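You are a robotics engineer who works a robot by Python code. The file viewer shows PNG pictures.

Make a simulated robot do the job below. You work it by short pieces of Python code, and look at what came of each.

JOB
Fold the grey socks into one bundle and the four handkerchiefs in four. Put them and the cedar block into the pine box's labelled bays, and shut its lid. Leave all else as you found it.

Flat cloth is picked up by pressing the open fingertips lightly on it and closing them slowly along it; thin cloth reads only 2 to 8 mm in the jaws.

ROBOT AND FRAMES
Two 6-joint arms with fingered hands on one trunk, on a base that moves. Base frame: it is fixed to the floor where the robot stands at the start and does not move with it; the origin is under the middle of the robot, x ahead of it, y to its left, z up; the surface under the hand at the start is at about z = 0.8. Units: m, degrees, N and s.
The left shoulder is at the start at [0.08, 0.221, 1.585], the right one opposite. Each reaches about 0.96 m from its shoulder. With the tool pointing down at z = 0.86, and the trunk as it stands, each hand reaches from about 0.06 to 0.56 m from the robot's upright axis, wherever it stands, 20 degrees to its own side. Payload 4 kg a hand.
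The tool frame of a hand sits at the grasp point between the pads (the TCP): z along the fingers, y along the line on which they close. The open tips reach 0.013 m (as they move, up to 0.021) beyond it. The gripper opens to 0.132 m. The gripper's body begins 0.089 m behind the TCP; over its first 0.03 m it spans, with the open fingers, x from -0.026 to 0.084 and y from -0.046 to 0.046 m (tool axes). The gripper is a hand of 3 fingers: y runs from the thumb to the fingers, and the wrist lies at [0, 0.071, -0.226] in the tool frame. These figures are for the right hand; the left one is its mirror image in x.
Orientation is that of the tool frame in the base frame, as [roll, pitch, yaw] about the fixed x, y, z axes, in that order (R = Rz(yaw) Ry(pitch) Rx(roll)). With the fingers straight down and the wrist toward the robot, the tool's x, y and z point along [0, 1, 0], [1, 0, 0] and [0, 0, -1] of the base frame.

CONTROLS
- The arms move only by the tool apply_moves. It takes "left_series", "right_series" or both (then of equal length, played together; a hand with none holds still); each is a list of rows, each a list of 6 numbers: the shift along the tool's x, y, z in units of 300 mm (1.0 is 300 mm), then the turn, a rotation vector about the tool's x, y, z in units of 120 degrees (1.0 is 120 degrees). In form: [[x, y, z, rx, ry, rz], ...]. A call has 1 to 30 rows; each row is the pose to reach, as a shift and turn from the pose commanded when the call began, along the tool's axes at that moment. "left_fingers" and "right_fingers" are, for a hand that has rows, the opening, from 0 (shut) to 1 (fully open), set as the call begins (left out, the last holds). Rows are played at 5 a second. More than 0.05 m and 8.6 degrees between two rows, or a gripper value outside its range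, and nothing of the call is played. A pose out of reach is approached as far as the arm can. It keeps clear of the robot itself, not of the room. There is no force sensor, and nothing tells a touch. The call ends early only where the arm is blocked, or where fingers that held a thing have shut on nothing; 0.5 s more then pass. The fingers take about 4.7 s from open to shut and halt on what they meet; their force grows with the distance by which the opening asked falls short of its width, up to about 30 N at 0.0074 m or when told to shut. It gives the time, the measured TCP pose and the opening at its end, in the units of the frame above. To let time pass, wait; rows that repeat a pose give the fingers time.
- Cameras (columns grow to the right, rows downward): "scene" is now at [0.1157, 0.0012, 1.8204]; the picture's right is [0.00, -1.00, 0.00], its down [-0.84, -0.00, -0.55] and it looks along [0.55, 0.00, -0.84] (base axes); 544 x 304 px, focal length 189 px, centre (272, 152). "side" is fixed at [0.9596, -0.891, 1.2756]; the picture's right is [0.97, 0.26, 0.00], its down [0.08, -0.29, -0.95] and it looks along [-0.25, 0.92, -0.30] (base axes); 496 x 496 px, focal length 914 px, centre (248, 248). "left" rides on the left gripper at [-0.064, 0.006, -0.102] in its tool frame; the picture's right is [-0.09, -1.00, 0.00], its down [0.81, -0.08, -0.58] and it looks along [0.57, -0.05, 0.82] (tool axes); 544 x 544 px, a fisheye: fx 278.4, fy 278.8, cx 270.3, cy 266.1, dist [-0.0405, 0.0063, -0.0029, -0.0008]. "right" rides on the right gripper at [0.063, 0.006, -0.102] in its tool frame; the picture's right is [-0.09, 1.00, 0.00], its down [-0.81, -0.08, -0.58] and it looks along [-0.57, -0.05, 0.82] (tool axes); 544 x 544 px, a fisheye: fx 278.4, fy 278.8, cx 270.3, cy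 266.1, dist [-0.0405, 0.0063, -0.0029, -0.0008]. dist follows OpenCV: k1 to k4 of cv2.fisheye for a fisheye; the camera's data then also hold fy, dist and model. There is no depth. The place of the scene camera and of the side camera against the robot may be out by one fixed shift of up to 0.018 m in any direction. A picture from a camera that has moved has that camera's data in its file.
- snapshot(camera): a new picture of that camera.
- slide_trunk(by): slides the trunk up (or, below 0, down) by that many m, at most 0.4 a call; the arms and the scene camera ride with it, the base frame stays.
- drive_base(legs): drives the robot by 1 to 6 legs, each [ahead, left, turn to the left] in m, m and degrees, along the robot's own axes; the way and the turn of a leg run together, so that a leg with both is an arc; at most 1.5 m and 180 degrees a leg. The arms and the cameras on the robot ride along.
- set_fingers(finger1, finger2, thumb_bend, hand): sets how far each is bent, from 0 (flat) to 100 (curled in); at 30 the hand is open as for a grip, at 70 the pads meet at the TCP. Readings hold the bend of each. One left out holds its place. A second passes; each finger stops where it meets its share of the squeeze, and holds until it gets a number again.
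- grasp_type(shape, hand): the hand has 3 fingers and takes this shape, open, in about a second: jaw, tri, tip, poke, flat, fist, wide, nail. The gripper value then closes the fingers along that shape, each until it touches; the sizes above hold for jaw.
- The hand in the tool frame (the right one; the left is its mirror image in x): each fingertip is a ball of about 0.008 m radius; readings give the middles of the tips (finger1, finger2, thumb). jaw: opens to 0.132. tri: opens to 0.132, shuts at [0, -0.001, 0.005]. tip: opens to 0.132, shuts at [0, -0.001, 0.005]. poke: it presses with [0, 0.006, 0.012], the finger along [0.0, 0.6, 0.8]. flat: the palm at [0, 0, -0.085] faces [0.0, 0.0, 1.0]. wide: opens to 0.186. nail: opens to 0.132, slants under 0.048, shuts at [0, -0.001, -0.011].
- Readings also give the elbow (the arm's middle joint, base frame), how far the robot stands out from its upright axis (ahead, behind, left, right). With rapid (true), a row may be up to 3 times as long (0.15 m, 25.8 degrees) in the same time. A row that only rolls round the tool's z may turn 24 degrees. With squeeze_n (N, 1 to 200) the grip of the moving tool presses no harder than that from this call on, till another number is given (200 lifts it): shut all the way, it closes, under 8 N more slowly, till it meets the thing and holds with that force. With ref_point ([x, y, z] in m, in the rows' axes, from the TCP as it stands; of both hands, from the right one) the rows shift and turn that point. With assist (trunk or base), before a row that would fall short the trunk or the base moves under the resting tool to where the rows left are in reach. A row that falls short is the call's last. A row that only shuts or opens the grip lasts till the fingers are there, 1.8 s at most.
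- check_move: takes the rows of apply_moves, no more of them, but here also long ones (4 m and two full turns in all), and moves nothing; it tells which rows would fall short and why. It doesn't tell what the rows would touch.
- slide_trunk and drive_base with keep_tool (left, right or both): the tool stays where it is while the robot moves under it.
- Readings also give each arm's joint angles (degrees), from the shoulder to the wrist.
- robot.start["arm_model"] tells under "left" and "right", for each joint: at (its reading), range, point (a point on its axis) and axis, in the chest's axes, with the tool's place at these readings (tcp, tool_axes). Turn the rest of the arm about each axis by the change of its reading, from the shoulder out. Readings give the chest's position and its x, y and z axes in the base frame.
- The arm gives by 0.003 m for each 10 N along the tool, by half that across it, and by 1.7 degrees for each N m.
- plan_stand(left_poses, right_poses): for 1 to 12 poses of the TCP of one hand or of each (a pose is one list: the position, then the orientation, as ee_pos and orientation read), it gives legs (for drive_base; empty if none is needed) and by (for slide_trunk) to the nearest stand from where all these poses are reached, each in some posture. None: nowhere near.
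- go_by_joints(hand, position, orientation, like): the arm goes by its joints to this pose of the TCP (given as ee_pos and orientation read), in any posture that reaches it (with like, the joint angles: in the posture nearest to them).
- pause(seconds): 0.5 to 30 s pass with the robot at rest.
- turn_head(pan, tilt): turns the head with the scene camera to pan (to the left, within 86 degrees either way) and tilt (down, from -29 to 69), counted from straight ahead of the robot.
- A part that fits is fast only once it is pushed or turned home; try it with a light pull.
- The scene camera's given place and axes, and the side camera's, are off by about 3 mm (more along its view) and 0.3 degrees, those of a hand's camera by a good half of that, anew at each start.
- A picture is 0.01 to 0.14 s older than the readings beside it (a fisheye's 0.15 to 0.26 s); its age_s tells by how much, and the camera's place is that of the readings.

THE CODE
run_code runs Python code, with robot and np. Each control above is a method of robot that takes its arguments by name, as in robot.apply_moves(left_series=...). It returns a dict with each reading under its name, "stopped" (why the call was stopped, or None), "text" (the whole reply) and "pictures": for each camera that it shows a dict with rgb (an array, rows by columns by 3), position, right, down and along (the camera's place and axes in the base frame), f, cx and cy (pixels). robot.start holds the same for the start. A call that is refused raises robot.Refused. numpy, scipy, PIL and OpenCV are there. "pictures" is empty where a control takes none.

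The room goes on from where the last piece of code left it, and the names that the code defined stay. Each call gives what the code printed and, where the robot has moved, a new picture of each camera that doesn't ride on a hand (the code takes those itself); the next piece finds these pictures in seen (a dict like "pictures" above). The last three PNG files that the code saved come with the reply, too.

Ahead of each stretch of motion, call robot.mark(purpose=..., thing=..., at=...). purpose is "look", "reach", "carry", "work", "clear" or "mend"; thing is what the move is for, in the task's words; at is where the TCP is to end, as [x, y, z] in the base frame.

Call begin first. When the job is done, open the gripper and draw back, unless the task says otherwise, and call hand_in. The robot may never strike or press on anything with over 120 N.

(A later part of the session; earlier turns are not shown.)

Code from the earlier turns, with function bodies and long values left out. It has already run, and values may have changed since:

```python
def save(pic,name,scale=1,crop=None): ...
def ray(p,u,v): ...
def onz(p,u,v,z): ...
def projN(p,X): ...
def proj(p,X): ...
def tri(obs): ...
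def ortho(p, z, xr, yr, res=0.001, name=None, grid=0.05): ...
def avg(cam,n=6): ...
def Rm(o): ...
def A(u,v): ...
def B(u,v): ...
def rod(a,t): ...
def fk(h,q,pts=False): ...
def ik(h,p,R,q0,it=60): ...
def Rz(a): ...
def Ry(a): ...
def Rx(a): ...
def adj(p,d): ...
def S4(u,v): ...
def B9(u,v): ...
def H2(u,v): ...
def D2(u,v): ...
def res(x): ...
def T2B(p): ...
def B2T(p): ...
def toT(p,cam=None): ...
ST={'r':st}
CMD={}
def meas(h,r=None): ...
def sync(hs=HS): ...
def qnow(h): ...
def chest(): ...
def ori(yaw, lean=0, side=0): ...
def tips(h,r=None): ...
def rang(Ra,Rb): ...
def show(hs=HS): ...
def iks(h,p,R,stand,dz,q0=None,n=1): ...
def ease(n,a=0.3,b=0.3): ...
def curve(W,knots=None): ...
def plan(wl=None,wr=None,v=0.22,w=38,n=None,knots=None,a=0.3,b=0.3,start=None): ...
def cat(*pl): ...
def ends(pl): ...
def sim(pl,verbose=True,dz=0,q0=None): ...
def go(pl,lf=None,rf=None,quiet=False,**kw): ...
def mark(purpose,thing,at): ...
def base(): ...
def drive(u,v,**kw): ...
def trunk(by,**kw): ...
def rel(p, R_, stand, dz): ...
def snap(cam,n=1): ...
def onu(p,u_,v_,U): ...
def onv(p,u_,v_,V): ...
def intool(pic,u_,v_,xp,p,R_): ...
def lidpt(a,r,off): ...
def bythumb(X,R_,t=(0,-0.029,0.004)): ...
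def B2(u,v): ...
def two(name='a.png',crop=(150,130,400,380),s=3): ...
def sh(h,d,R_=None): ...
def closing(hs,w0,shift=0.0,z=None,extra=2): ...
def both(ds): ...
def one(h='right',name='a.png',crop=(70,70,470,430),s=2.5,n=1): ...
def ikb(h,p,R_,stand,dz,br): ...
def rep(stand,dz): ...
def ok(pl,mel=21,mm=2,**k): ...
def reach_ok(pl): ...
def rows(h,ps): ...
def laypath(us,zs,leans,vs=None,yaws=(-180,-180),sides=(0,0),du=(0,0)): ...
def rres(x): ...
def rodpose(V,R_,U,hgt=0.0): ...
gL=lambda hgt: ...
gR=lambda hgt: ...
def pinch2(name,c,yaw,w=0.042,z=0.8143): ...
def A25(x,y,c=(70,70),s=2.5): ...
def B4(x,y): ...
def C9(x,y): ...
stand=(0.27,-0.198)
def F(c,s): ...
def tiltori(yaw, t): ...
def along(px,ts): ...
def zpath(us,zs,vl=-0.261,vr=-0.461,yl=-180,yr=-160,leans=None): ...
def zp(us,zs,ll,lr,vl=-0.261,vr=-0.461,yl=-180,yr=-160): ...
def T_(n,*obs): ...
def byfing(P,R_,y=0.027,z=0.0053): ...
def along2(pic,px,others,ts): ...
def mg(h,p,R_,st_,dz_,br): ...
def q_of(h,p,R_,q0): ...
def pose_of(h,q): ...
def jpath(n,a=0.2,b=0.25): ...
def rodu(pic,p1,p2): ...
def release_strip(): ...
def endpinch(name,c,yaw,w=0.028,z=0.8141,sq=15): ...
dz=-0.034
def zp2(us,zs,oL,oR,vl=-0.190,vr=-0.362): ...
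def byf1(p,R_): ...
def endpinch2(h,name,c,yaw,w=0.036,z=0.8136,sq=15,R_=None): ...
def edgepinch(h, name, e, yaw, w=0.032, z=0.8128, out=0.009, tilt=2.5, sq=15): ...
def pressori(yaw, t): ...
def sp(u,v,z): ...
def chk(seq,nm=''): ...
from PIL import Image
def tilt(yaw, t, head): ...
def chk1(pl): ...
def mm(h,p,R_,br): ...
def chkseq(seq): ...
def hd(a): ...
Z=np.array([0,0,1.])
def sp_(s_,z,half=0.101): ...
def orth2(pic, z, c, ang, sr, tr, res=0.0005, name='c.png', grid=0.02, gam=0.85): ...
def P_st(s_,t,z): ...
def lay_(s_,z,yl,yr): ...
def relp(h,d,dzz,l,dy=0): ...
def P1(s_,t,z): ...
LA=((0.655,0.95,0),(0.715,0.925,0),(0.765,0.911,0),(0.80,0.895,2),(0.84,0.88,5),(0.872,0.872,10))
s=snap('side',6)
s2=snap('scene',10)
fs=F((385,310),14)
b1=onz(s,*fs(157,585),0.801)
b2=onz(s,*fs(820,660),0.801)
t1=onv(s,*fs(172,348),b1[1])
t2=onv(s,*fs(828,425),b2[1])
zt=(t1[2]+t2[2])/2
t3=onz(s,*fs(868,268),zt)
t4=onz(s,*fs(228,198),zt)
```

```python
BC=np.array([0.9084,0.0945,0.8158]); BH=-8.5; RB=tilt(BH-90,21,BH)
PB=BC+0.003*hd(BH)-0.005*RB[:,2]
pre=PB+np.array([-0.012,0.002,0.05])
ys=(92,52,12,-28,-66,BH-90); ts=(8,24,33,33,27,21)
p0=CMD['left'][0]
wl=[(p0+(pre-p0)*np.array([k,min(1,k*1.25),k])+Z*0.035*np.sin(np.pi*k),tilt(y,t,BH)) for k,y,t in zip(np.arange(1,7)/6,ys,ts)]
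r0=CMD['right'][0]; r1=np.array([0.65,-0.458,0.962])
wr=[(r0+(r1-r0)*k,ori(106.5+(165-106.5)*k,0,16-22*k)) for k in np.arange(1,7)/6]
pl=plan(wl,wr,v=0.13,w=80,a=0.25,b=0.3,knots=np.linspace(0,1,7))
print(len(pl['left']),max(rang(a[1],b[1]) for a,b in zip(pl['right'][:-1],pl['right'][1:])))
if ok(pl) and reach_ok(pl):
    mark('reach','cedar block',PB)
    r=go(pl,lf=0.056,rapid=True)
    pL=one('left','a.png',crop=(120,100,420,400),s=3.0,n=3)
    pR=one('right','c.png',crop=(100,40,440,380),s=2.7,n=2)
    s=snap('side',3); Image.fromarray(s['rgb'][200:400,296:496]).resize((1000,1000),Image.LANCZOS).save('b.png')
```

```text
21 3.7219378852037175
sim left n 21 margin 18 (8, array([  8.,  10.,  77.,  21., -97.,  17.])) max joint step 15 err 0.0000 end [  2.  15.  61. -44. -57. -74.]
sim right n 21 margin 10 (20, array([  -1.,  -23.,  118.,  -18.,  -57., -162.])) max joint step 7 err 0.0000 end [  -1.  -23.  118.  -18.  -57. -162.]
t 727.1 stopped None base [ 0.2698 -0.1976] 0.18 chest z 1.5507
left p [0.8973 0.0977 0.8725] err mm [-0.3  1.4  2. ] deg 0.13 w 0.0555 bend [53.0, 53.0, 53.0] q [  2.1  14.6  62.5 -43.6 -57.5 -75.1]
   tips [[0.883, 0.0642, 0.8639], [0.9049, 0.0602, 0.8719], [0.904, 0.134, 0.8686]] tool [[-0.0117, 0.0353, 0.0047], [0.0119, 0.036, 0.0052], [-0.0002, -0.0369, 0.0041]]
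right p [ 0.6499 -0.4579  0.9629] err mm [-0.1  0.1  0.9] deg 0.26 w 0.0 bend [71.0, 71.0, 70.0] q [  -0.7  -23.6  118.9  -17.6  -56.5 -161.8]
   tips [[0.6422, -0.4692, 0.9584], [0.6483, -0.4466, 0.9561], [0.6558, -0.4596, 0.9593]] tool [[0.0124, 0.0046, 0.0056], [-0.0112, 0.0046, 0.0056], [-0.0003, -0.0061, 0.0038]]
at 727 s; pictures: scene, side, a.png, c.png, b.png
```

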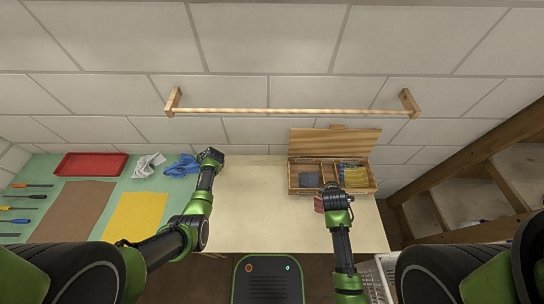

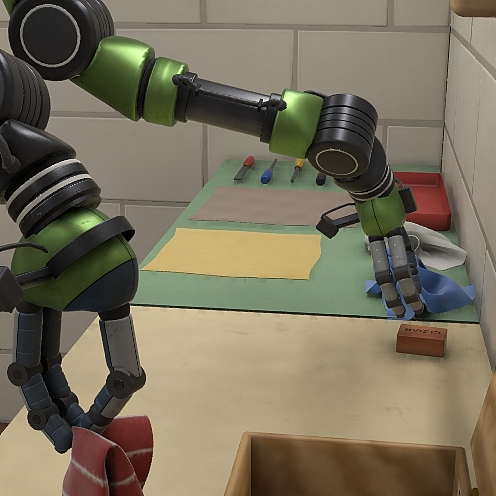

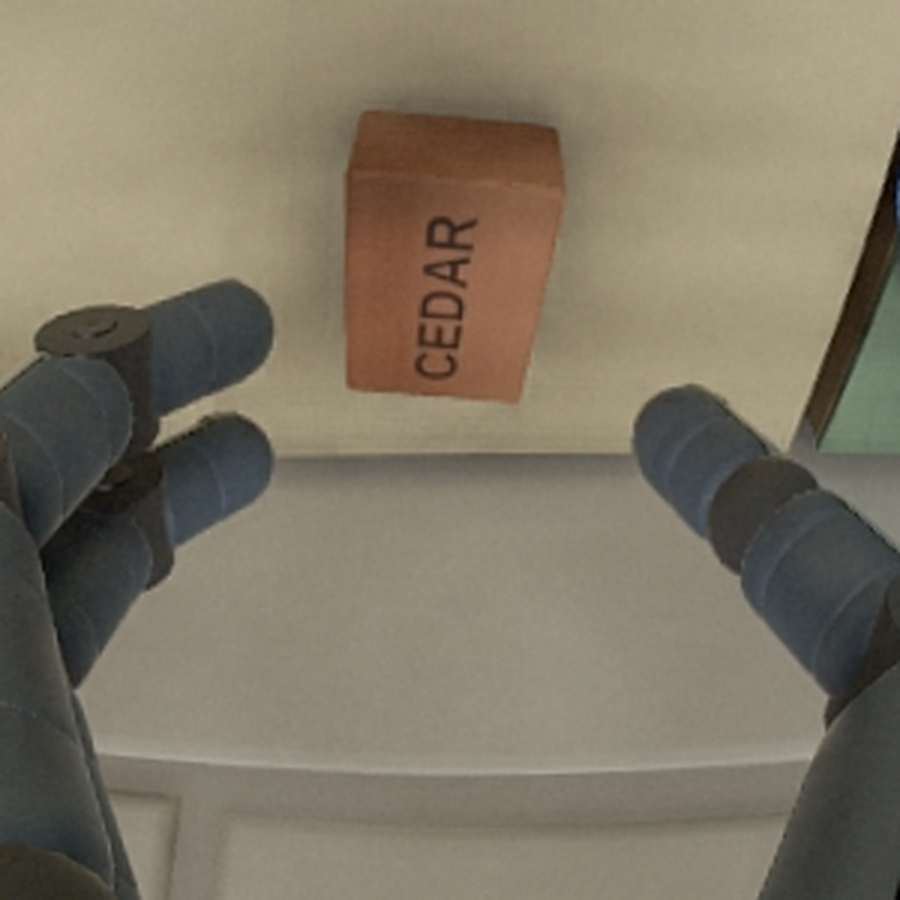

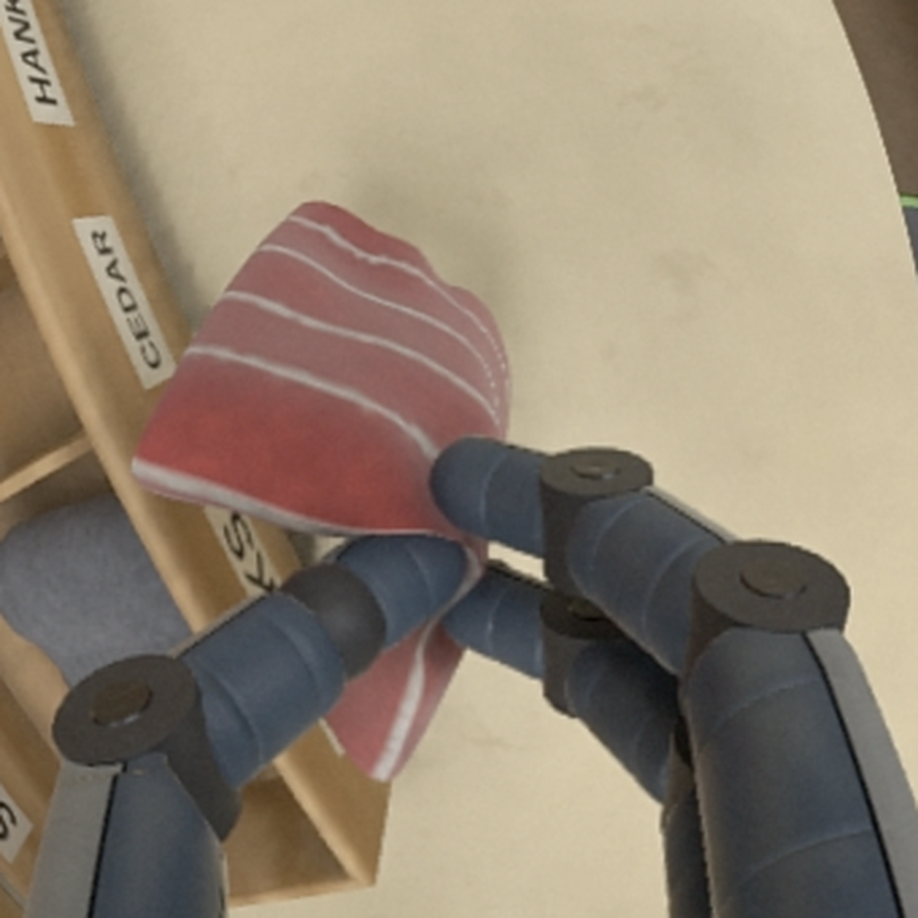

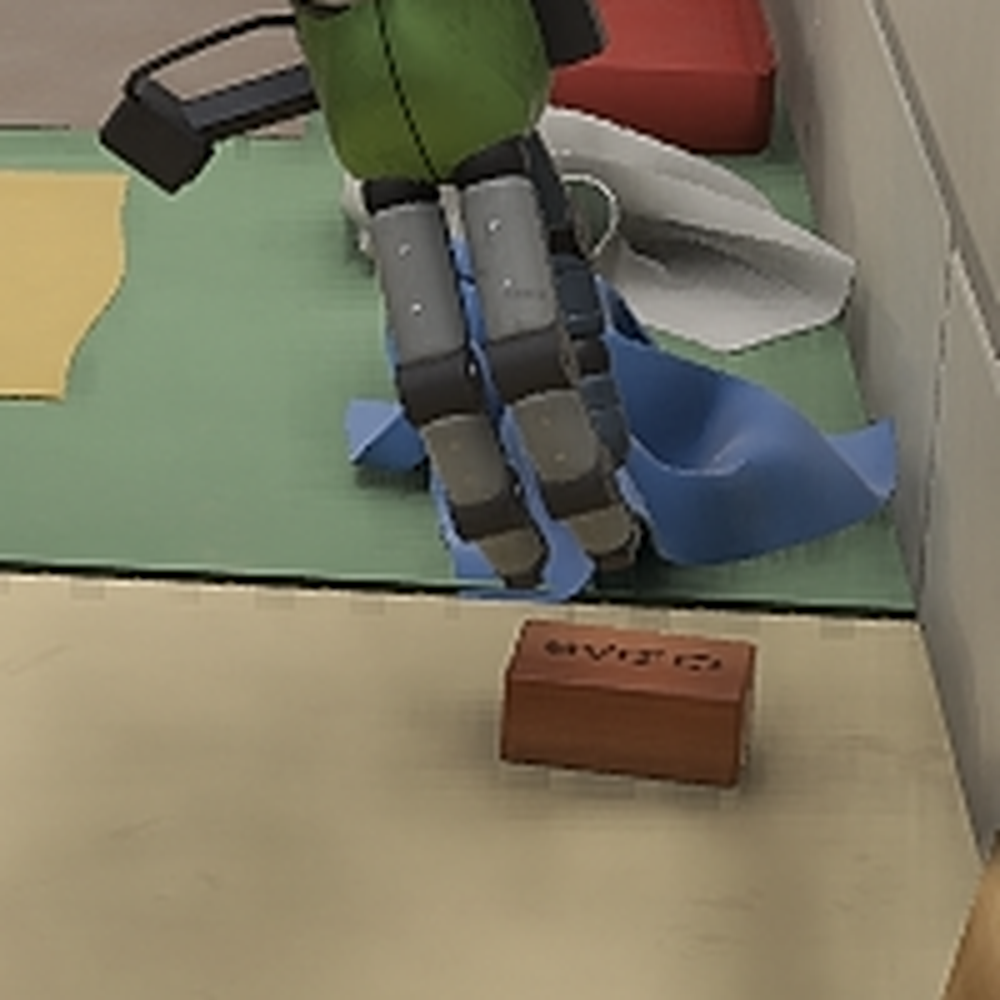

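```python
fl=F((120,100),3.0)
bb=[onz(pL,*fl(*q),0.801) for q in ((364,111),(556,127))]; print(np.round(bb,4),np.linalg.norm(bb[0]-bb[1]))
for zt in (0.822,0.824,0.826):
    tt=np.array([onz(pL,*fl(*q),zt) for q in ((346,174),(566,190),(520,403),(348,388))]); print(zt,tt[:,:2].round(4).tolist(),tt.mean(0).round(4),np.linalg.norm(tt[0]-tt[1]).round(4),np.linalg.norm(tt[0]-tt[3]).round(4),np.degrees(np.arctan2(*((tt[3]-tt[0])+(tt[2]-tt[1]))[[1,0]])).round(1))
```

```text
[[0.8796 0.079  0.801 ]
 [0.8847 0.116  0.801 ]] 0.037384134597850366
0.822 [[0.8809, 0.078], [0.8858, 0.1165], [0.9439, 0.1082], [0.9378, 0.0699]] [0.9121 0.0932 0.822 ] 0.0387 0.0575 -8.1
0.824 [[0.8796, 0.0785], [0.8844, 0.1163], [0.9416, 0.1082], [0.9356, 0.0705]] [0.9103 0.0934 0.824 ] 0.0381 0.0566 -8.1
0.826 [[0.8783, 0.0789], [0.883, 0.1161], [0.9393, 0.1081], [0.9334, 0.0711]] [0.9085 0.0936 0.826 ] 0.0375 0.0556 -8.1
at 727 s; pictures: none, as the robot has not moved
```

```python
BC=np.array([0.910,0.0934,0.8162]); BH=-8.1; RB=tilt(BH-90,21,BH)
PB=BC+0.002*hd(BH)-0.005*RB[:,2]+np.array([0,-0.0012,-0.001])
pl=plan([(PB,RB)],None,v=0.08,a=0.3,b=0.6)
mark('reach','cedar block',PB)
r=go(pl)
print('give',meas('left')[0]-PB)
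if not r['stopped'] and (meas('left')[0]-PB)[2]<0.004:
    r=go({'left':[(PB,RB)]*5},lf=0.02,squeeze_n=15)
pL=one('left','a.png',crop=(120,120,420,420),s=3.0,n=2)
```

```text
t 728.6 stopped None base [ 0.2698 -0.1976] 0.18 chest z 1.5507
left p [0.91   0.0931 0.8213] err mm [-0.2  0.9  1.4] deg 0.38 w 0.0555 bend [53.0, 53.0, 53.0] q [  1.4  22.4  41.2 -51.5 -48.9 -61.2]
   tips [[0.896, 0.0594, 0.8126], [0.9179, 0.0557, 0.8207], [0.9163, 0.1295, 0.8175]] tool [[-0.0117, 0.0353, 0.0047], [0.0119, 0.036, 0.0052], [-0.0002, -0.0369, 0.0041]]
give [-0.00024808  0.00093821  0.0014321 ]
t 730.4 stopped None base [ 0.2698 -0.1976] 0.18 chest z 1.5507
left p [0.91   0.0934 0.8211] err mm [-0.2  1.2  1.2] deg 0.38 w 0.0365 bend [59.0, 59.0, 59.0] q [  1.4  22.4  41.1 -51.5 -48.9 -61.2]
   tips [[0.8974, 0.0687, 0.8116], [0.9189, 0.066, 0.821], [0.9145, 0.1191, 0.818]] tool [[-0.0119, 0.0262, 0.0055], [0.0117, 0.0259, 0.0046], [-0.0003, -0.0261, 0.0033]]
at 730 s; pictures: scene, side, a.png
```

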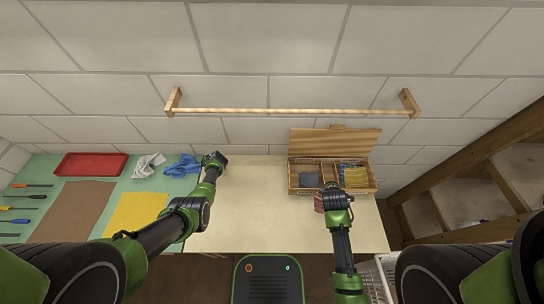

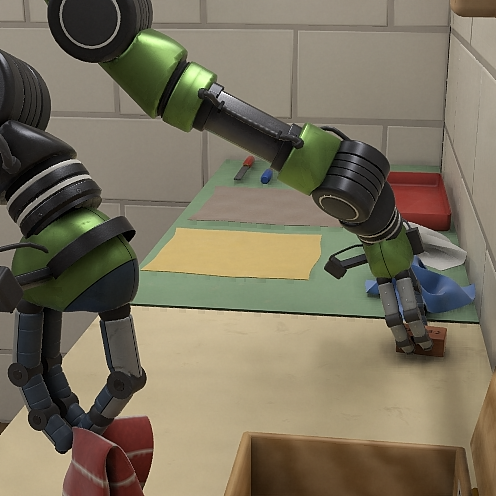

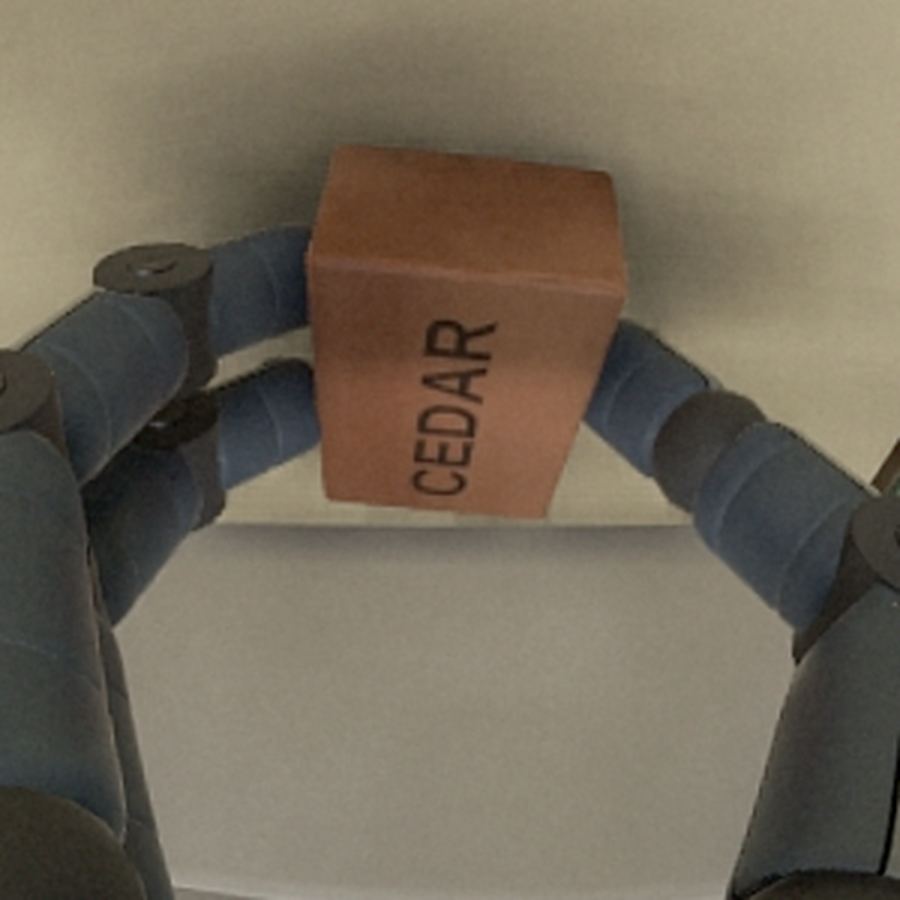

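```python
pm,Rm_=meas('left')[:2]
BLK_t=Rm_.T@(np.array([0.910,0.0935,0.8125])-pm); BLK_R=Rm_.T@Rz(BH); print(BLK_t.round(4))
wl=[(PB+np.array([-0.008,-0.003,0.04]),RB),((0.85,0.04,0.93),tilt(-125,21,-35)),((0.79,-0.03,0.965),tilt(-155,21,-65))]
pl=plan(wl,None,v=0.2,w=38,a=0.3,b=0.4)
if ok(pl) and reach_ok(pl):
    mark('carry','cedar block',(0.83,-0.533,0.83))
    r=go(pl)
```

```text
[-0.0031 -0.0001  0.008 ]
sim left n 15 margin 27 (14, array([  -1.,   -6.,  102.,   -3.,  -52., -145.])) max joint step 9 err 0.0001 end [  -1.   -6.  102.   -3.  -52. -145.]
t 733.8 stopped None base [ 0.2698 -0.1976] 0.18 chest z 1.5507
left p [ 0.7901 -0.0291  0.9661] err mm [0.1 0.9 1.1] deg 0.53 w 0.0365 bend [59.0, 59.0, 59.0] q [  -1.7   -6.4  103.3   -3.7  -52.4 -144.5]
   tips [[0.7631, -0.0315, 0.9564], [0.7721, -0.0515, 0.9658], [0.8141, -0.0188, 0.9631]] tool [[-0.0121, 0.0255, 0.0056], [0.0117, 0.0259, 0.0046], [-0.0003, -0.0261, 0.0033]]
at 734 s; pictures: scene, side
```

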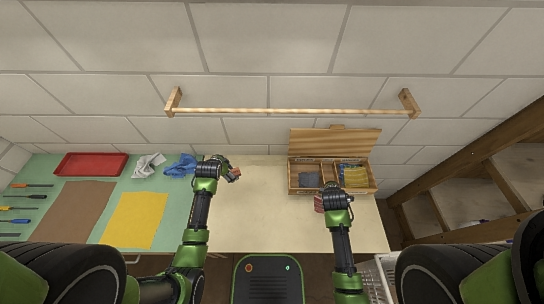

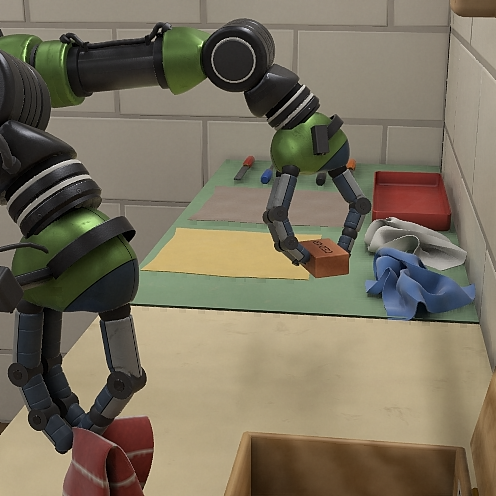

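```python
s2=snap('scene',6)
Image.fromarray(s2['rgb'][200:304,200:460]).resize((1300,520),Image.LANCZOS).save('c.png')
for nm,px in (('base L',(233,300)),('base R',(303,300)),('base front',(268,254)),('basket',(357,262)),('basket2',(362,300))):
    print(nm,[onz(s2,*px,z).round(3).tolist() for z in (0.0,0.25,0.35)])
print(ST['r']['text'][-900:])
```

```text
base L [[0.226, 0.064, 0.0], [0.247, 0.026, 0.25], [0.256, 0.011, 0.35]]
base R [[0.227, -0.455, 0.0], [0.249, -0.419, 0.25], [0.257, -0.405, 0.35]]
base front [[0.528, -0.19, 0.0], [0.507, -0.192, 0.25], [0.498, -0.193, 0.35]]
basket [[0.474, -0.916, 0.0], [0.46, -0.816, 0.25], [0.455, -0.776, 0.35]]
basket2 [[0.229, -0.894, 0.0], [0.25, -0.797, 0.25], [0.259, -0.758, 0.35]]
]
left_fingertips: [[-0.0121, 0.0255, 0.0056], [0.0117, 0.0259, 0.0046], [-0.0003, -0.0261, 0.0033]]
left_joint angles: [-1.7, -6.4, 0.0, 103.3, -3.7, -52.4, -144.5]
left_elbow: [0.341, 0.063, 1.174]
right_ee_pos: [0.6994, -0.3786, 0.9624]
right_orientation: [-178.2, -5.7, -98.4]
right_gripper_width: 0.0
right_shape: jaw
right_bend: [71.0, 71.0, 70.0]
right_fingertips: [[0.0124, 0.0046, 0.0056], [-0.0112, 0.0046, 0.0056], [-0.0003, -0.0061, 0.0038]]
right_joint angles: [-0.7, -23.5, 0.0, 118.7, -17.7, -56.5, -161.8]
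right_elbow: [0.283, -0.39, 1.192]
left joints allow a turn about the tool's z of: [10.0, -100.0]
trunk travel left (down, up): [-0.803, 0.037]
robot x, y, heading: [0.2911, -0.1647, 6.9]
stands out: [0.58, 0.29, 0.3, 0.33]
chest position: [0.293, -0.165, 1.5507]
chest axes: [[0.9931, 0.1174, -0.0012], [-0.1174, 0.9931, 0.0], [0.0012, 0.0001, 1.0]]
head pan, tilt: [0.1, 56.7]
at 734 s; pictures: c.png
```

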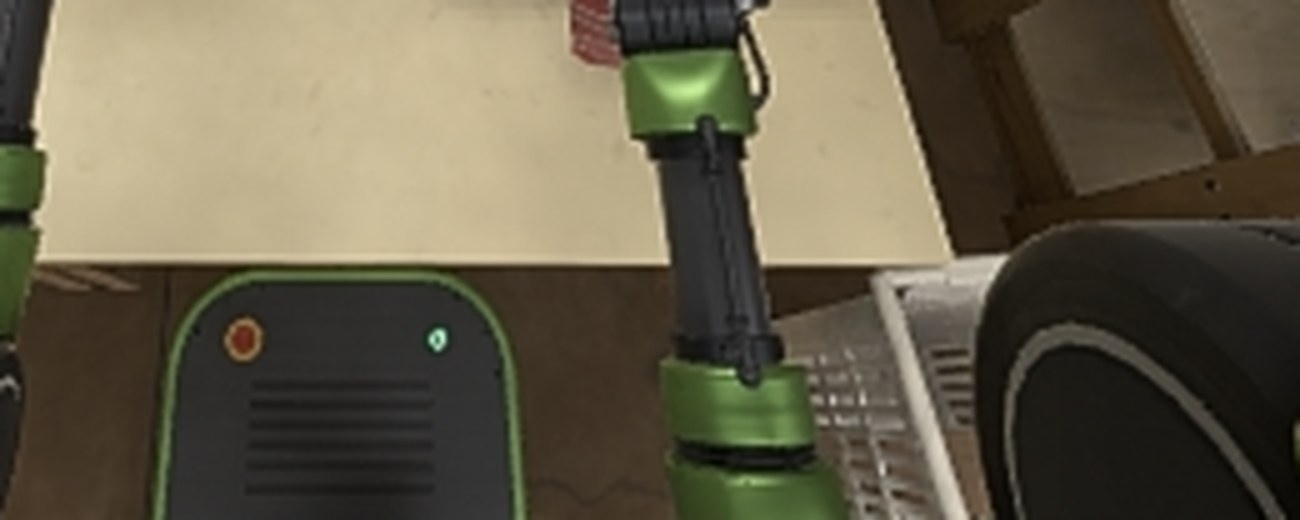

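```python
mark('carry','red handkerchief',(0.65,-0.66,0.962))
r=drive(0.27,-0.40)
stand=tuple(base()[0]); print(stand)
pR=one('right','a.png',crop=(40,20,440,400),s=2.4,n=2)
s2=snap('scene',8); Image.fromarray(s2['rgb'][130:240,250:380]).resize((1040,880),Image.LANCZOS).save('c.png')
```

```text
t 736.1 stopped None base [ 0.2703 -0.3994] 0.08 chest z 1.5507
left p [ 0.79   -0.2337  0.9661] err mm [0. 0. 0.] deg 0.00 w 0.0365 bend [59.0, 59.0, 59.0] q [  -1.8   -6.5  103.3   -3.8  -52.4 -144.3]
   tips [[0.763, -0.236, 0.9564], [0.7719, -0.2561, 0.9658], [0.814, -0.2234, 0.9631]] tool [[-0.0121, 0.0255, 0.0056], [0.0117, 0.0259, 0.0046], [-0.0003, -0.0261, 0.0033]]
right p [ 0.6495 -0.6617  0.962 ] err mm [0. 0. 0.] deg 0.00 w 0.0 bend [71.0, 71.0, 70.0] q [  -0.7  -23.5  118.7  -17.6  -56.5 -161.8]
   tips [[0.6418, -0.673, 0.9575], [0.648, -0.6503, 0.9552], [0.6555, -0.6634, 0.9584]] tool [[0.0124, 0.0046, 0.0056], [-0.0112, 0.0046, 0.0056], [-0.0003, -0.0061, 0.0038]]
(np.float64(0.27030087284831816), np.float64(-0.3993913846560004))
at 736 s; pictures: scene, side, a.png, c.png
```

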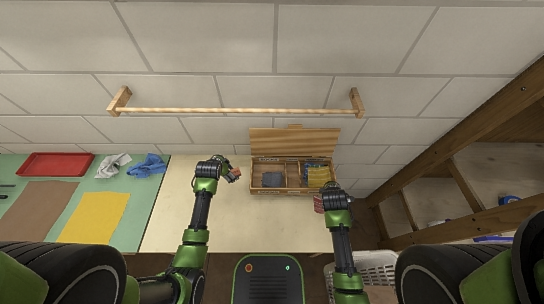

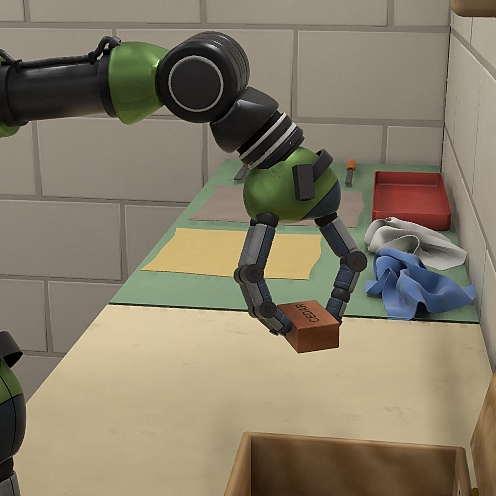

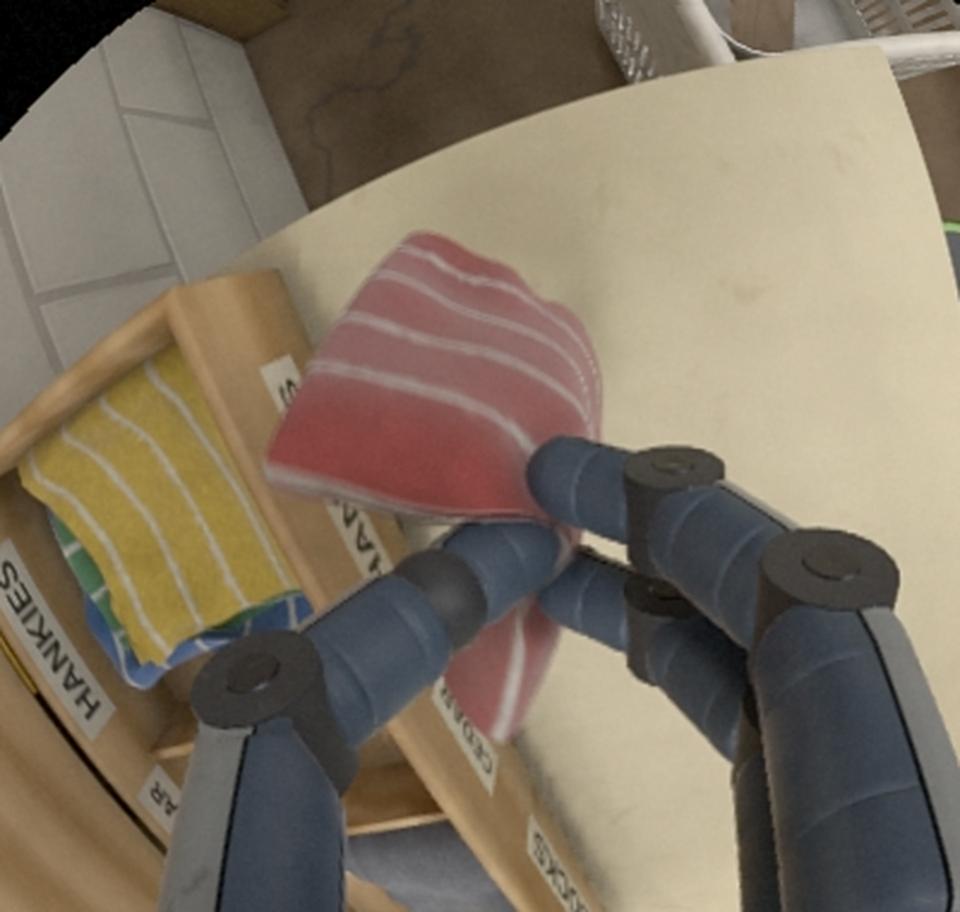

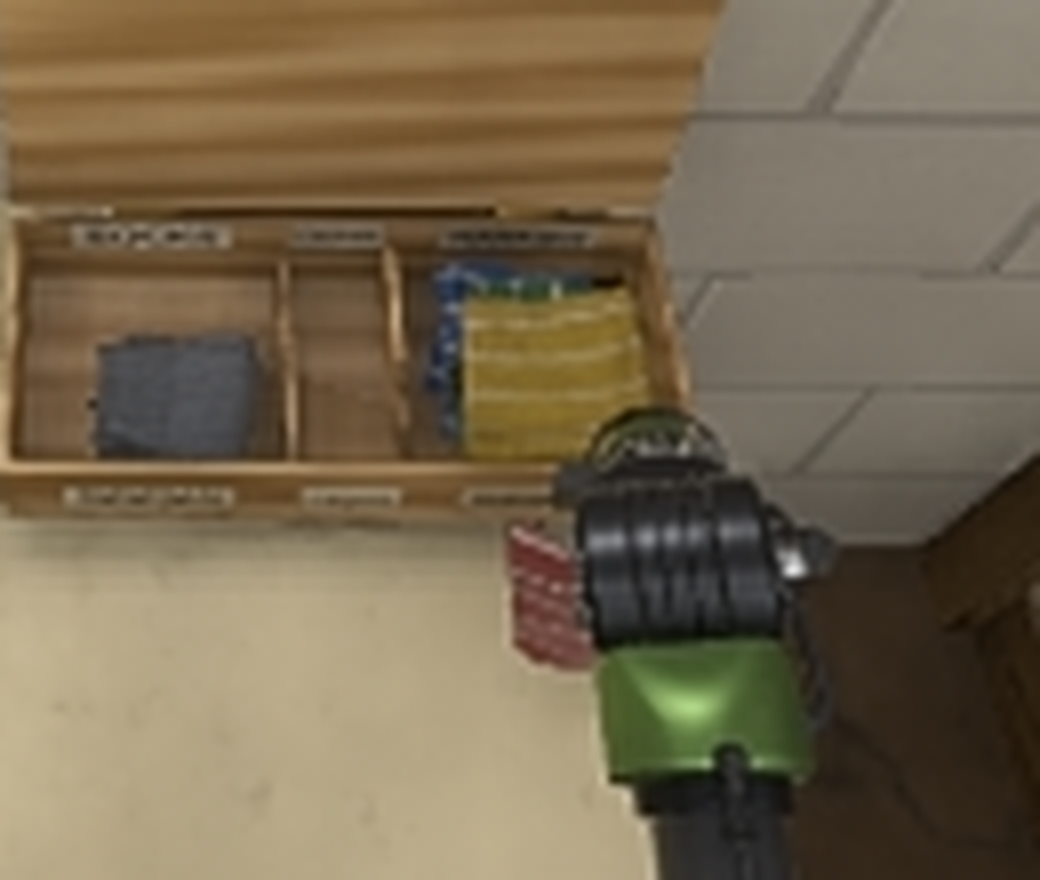

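```python
VB=-0.665
wr=[((0.678,-0.664,0.952),ori(155,0,-3)),((0.715,VB,0.93),ori(150,0,0)),((0.762,VB,0.911),ori(156,0,-2)),((0.795,VB,0.897),ori(163,2,-5))]
pl=plan(None,wr,v=0.075,w=30,a=0.2,b=0.3)
if ok(pl) and reach_ok(pl):
    mark('carry','red handkerchief',(0.874,VB,0.868))
    r=go(pl)
    pR=one('right','a.png',crop=(60,40,500,440),s=2.2,n=2)
    pL=one('left','b.png',crop=(70,200,470,500),s=2.4,n=2)
    s2=snap('scene',6); Image.fromarray(s2['rgb'][130:240,250:380]).resize((1040,880),Image.LANCZOS).save('c.png')
```

```text
sim right n 18 margin 11 (0, array([  -1.,  -23.,  118.,  -18.,  -57., -161.])) max joint step 3 err 0.0001 end [   0.   -1.   87.  -20.  -47. -157.]
t 740.5 stopped None base [ 0.2703 -0.3993] 0.08 chest z 1.5507
right p [ 0.7949 -0.6638  0.8974] err mm [-0.1  1.2  0.4] deg 0.37 w 0.0 bend [71.0, 71.0, 70.0] q [   0.3   -1.5   88.4  -20.   -46.7 -156.7]
   tips [[0.7872, -0.6749, 0.8925], [0.794, -0.6523, 0.8907], [0.801, -0.6656, 0.894]] tool [[0.0124, 0.0046, 0.0056], [-0.0112, 0.0046, 0.0056], [-0.0003, -0.0061, 0.0038]]
at 741 s; pictures: scene, side, a.png, b.png, c.png
```

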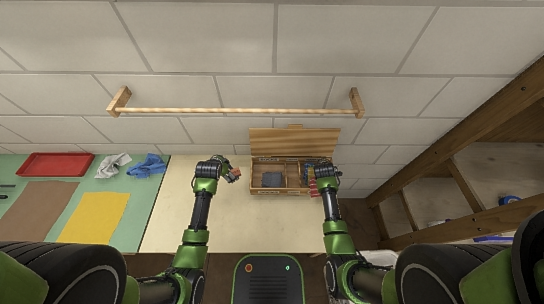

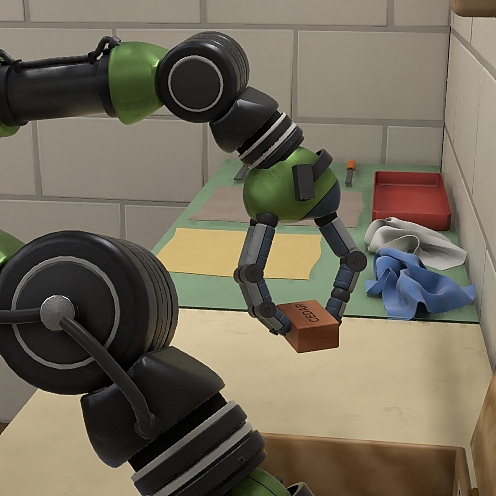

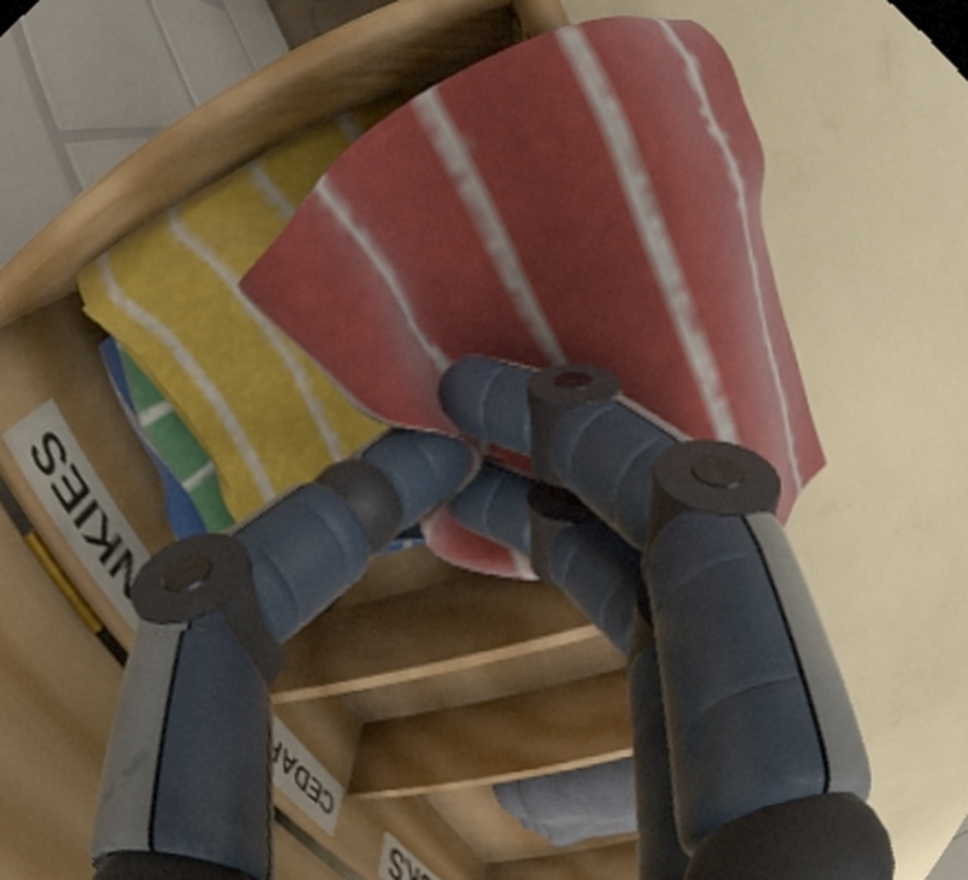

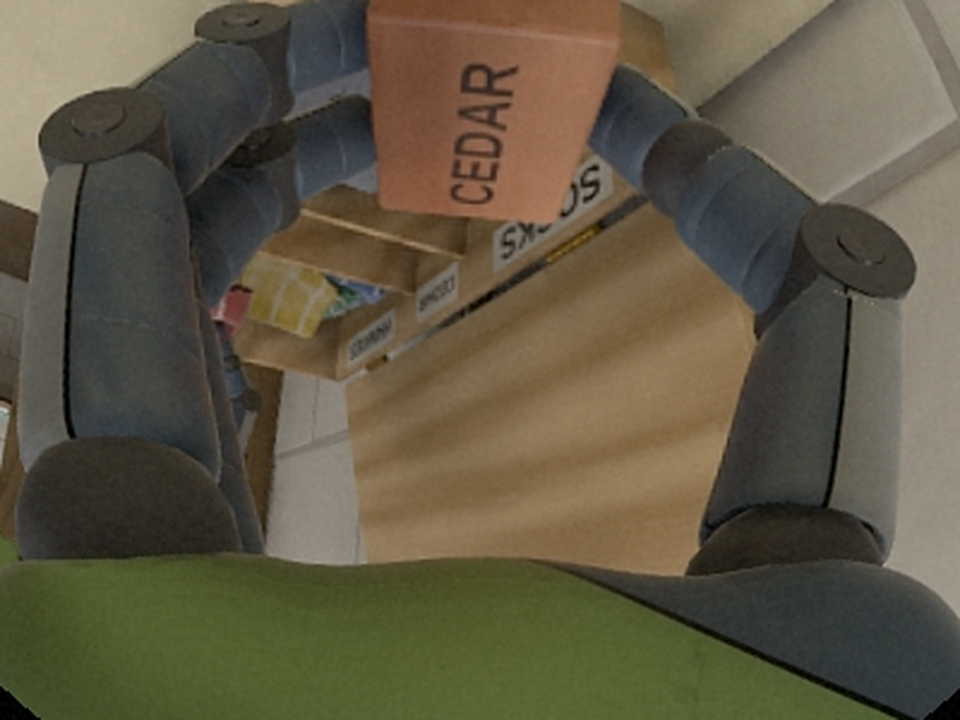

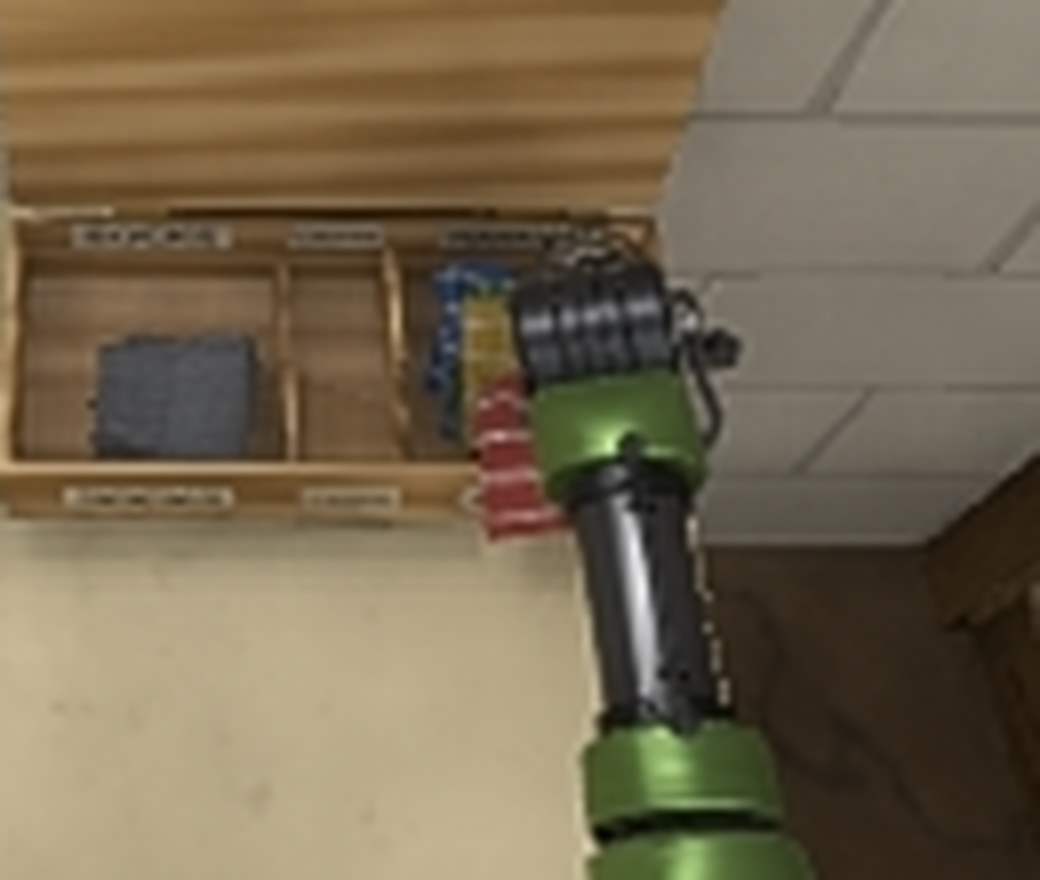

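```python
wr=[((0.82,-0.66,0.883),ori(166,4,-6)),((0.85,-0.656,0.871),ori(168,7,-6)),((0.876,-0.654,0.866),ori(170,10,-6))]
pl=plan(None,wr,v=0.07,w=30,a=0.25,b=0.35)
if ok(pl) and reach_ok(pl):
    mark('carry','red handkerchief',wr[-1][0])
    r=go(pl)
    pR=one('right','a.png',crop=(80,20,544,440),s=2.1,n=2)
    s2=snap('scene',6); Image.fromarray(s2['rgb'][130:240,250:380]).resize((1040,880),Image.LANCZOS).save('c.png')
```

```text
sim right n 9 margin 15 (2, array([  -0.,    2.,   81.,  -21.,  -42., -157.])) max joint step 3 err 0.0001 end [  -0.    9.   68.  -22.  -29. -157.]
t 742.9 stopped None base [ 0.2703 -0.3993] 0.08 chest z 1.5507
right p [ 0.8753 -0.6527  0.8665] err mm [-0.7  1.3  0.5] deg 0.12 w 0.0 bend [71.0, 71.0, 70.0] q [  -0.4    8.    69.8  -21.7  -29.3 -157.6]
   tips [[0.8697, -0.6647, 0.861], [0.8737, -0.6415, 0.8594], [0.8819, -0.6537, 0.8639]] tool [[0.0124, 0.0046, 0.0056], [-0.0112, 0.0046, 0.0056], [-0.0003, -0.0061, 0.0038]]
at 743 s; pictures: scene, side, a.png, c.png
```

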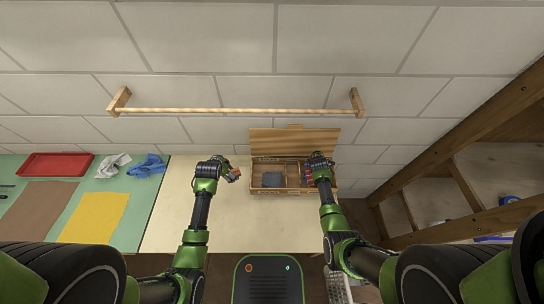

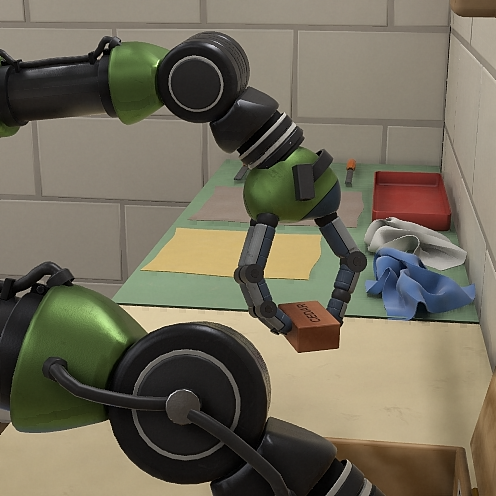

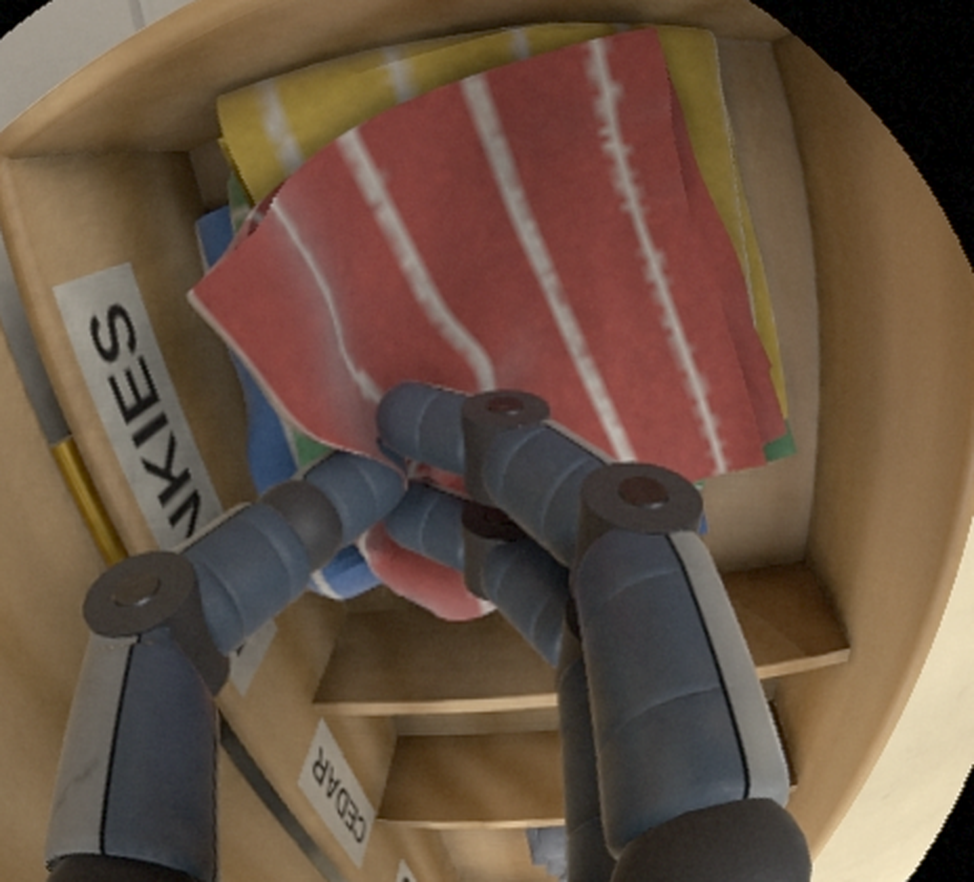

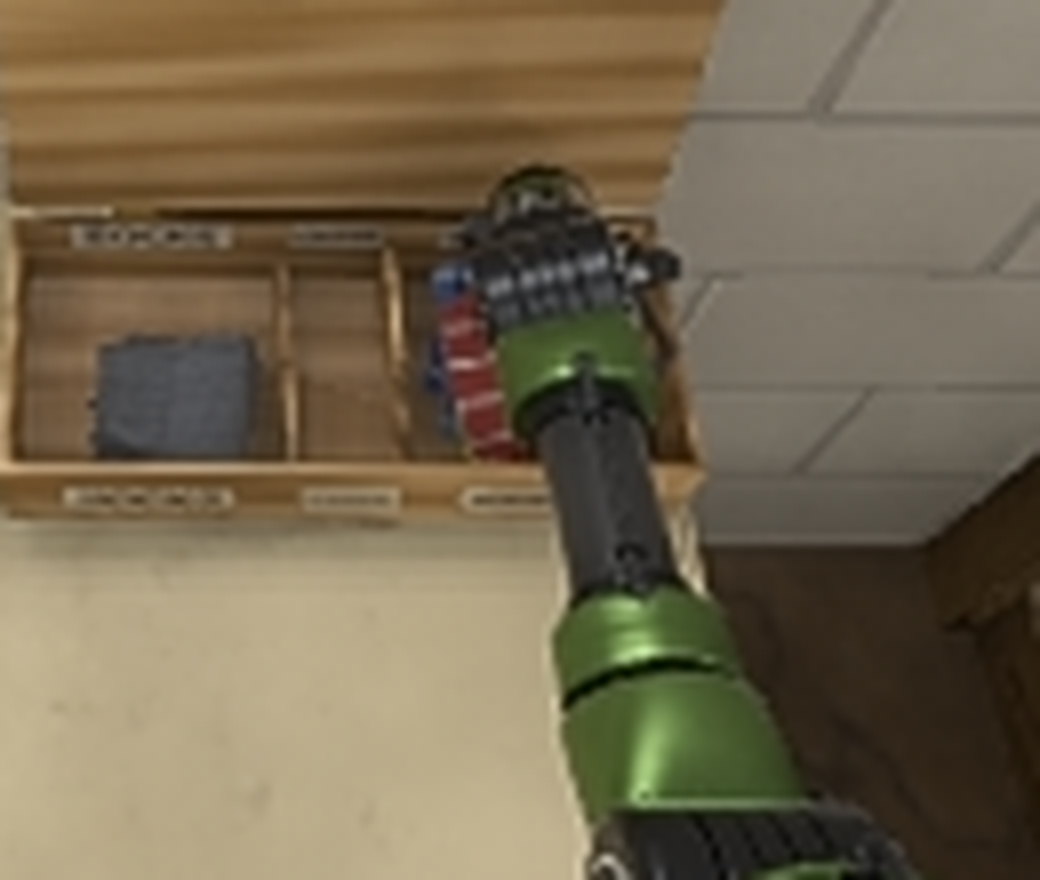

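```python
pq,Rq=CMD['right']
prof=[(-0.002,-0.002),(-0.005,-0.004),(-0.006,-0.004),(-0.006,-0.003),(-0.004,0.003),(-0.002,0.015),(-0.002,0.035),(-0.008,0.06),(-0.02,0.085),(-0.034,0.103),(-0.042,0.11)]
pl={'right':[(pq+np.array([du,0,dzz]),Rq) for du,dzz in prof]}
if ok(pl) and reach_ok(pl):
    mark('clear','red handkerchief',pl['right'][-1][0])
    r=go(pl,rf=0.02)
    pR=one('right','a.png',crop=(80,20,440,340),s=2.7,n=3)
    ortho(pR,0.85,(0.72,0.96),(-0.78,-0.54),0.00027,'b.png',0.02)
```

```text
sim right n 11 margin 5 (10, array([  -0.,   -1.,   98.,  -14.,  -48., -167.])) max joint step 7 err 0.0001 end [  -0.   -1.   98.  -14.  -48. -167.]
t 745.5 stopped None base [ 0.2703 -0.3993] 0.08 chest z 1.5507
right p [ 0.8338 -0.6527  0.9764] err mm [-0.2  1.3  0.4] deg 0.10 w 0.0203 bend [64.0, 64.0, 63.0] q [  -0.4   -1.1   99.1  -13.9  -48.4 -167.5]
   tips [[0.8154, -0.6623, 0.9675], [0.8198, -0.6389, 0.9669], [0.853, -0.6564, 0.9763]] tool [[0.0119, 0.0181, 0.0065], [-0.0119, 0.0175, 0.0055], [0.0004, -0.0192, 0.0038]]
at 745 s; pictures: scene, side, a.png, b.png
```

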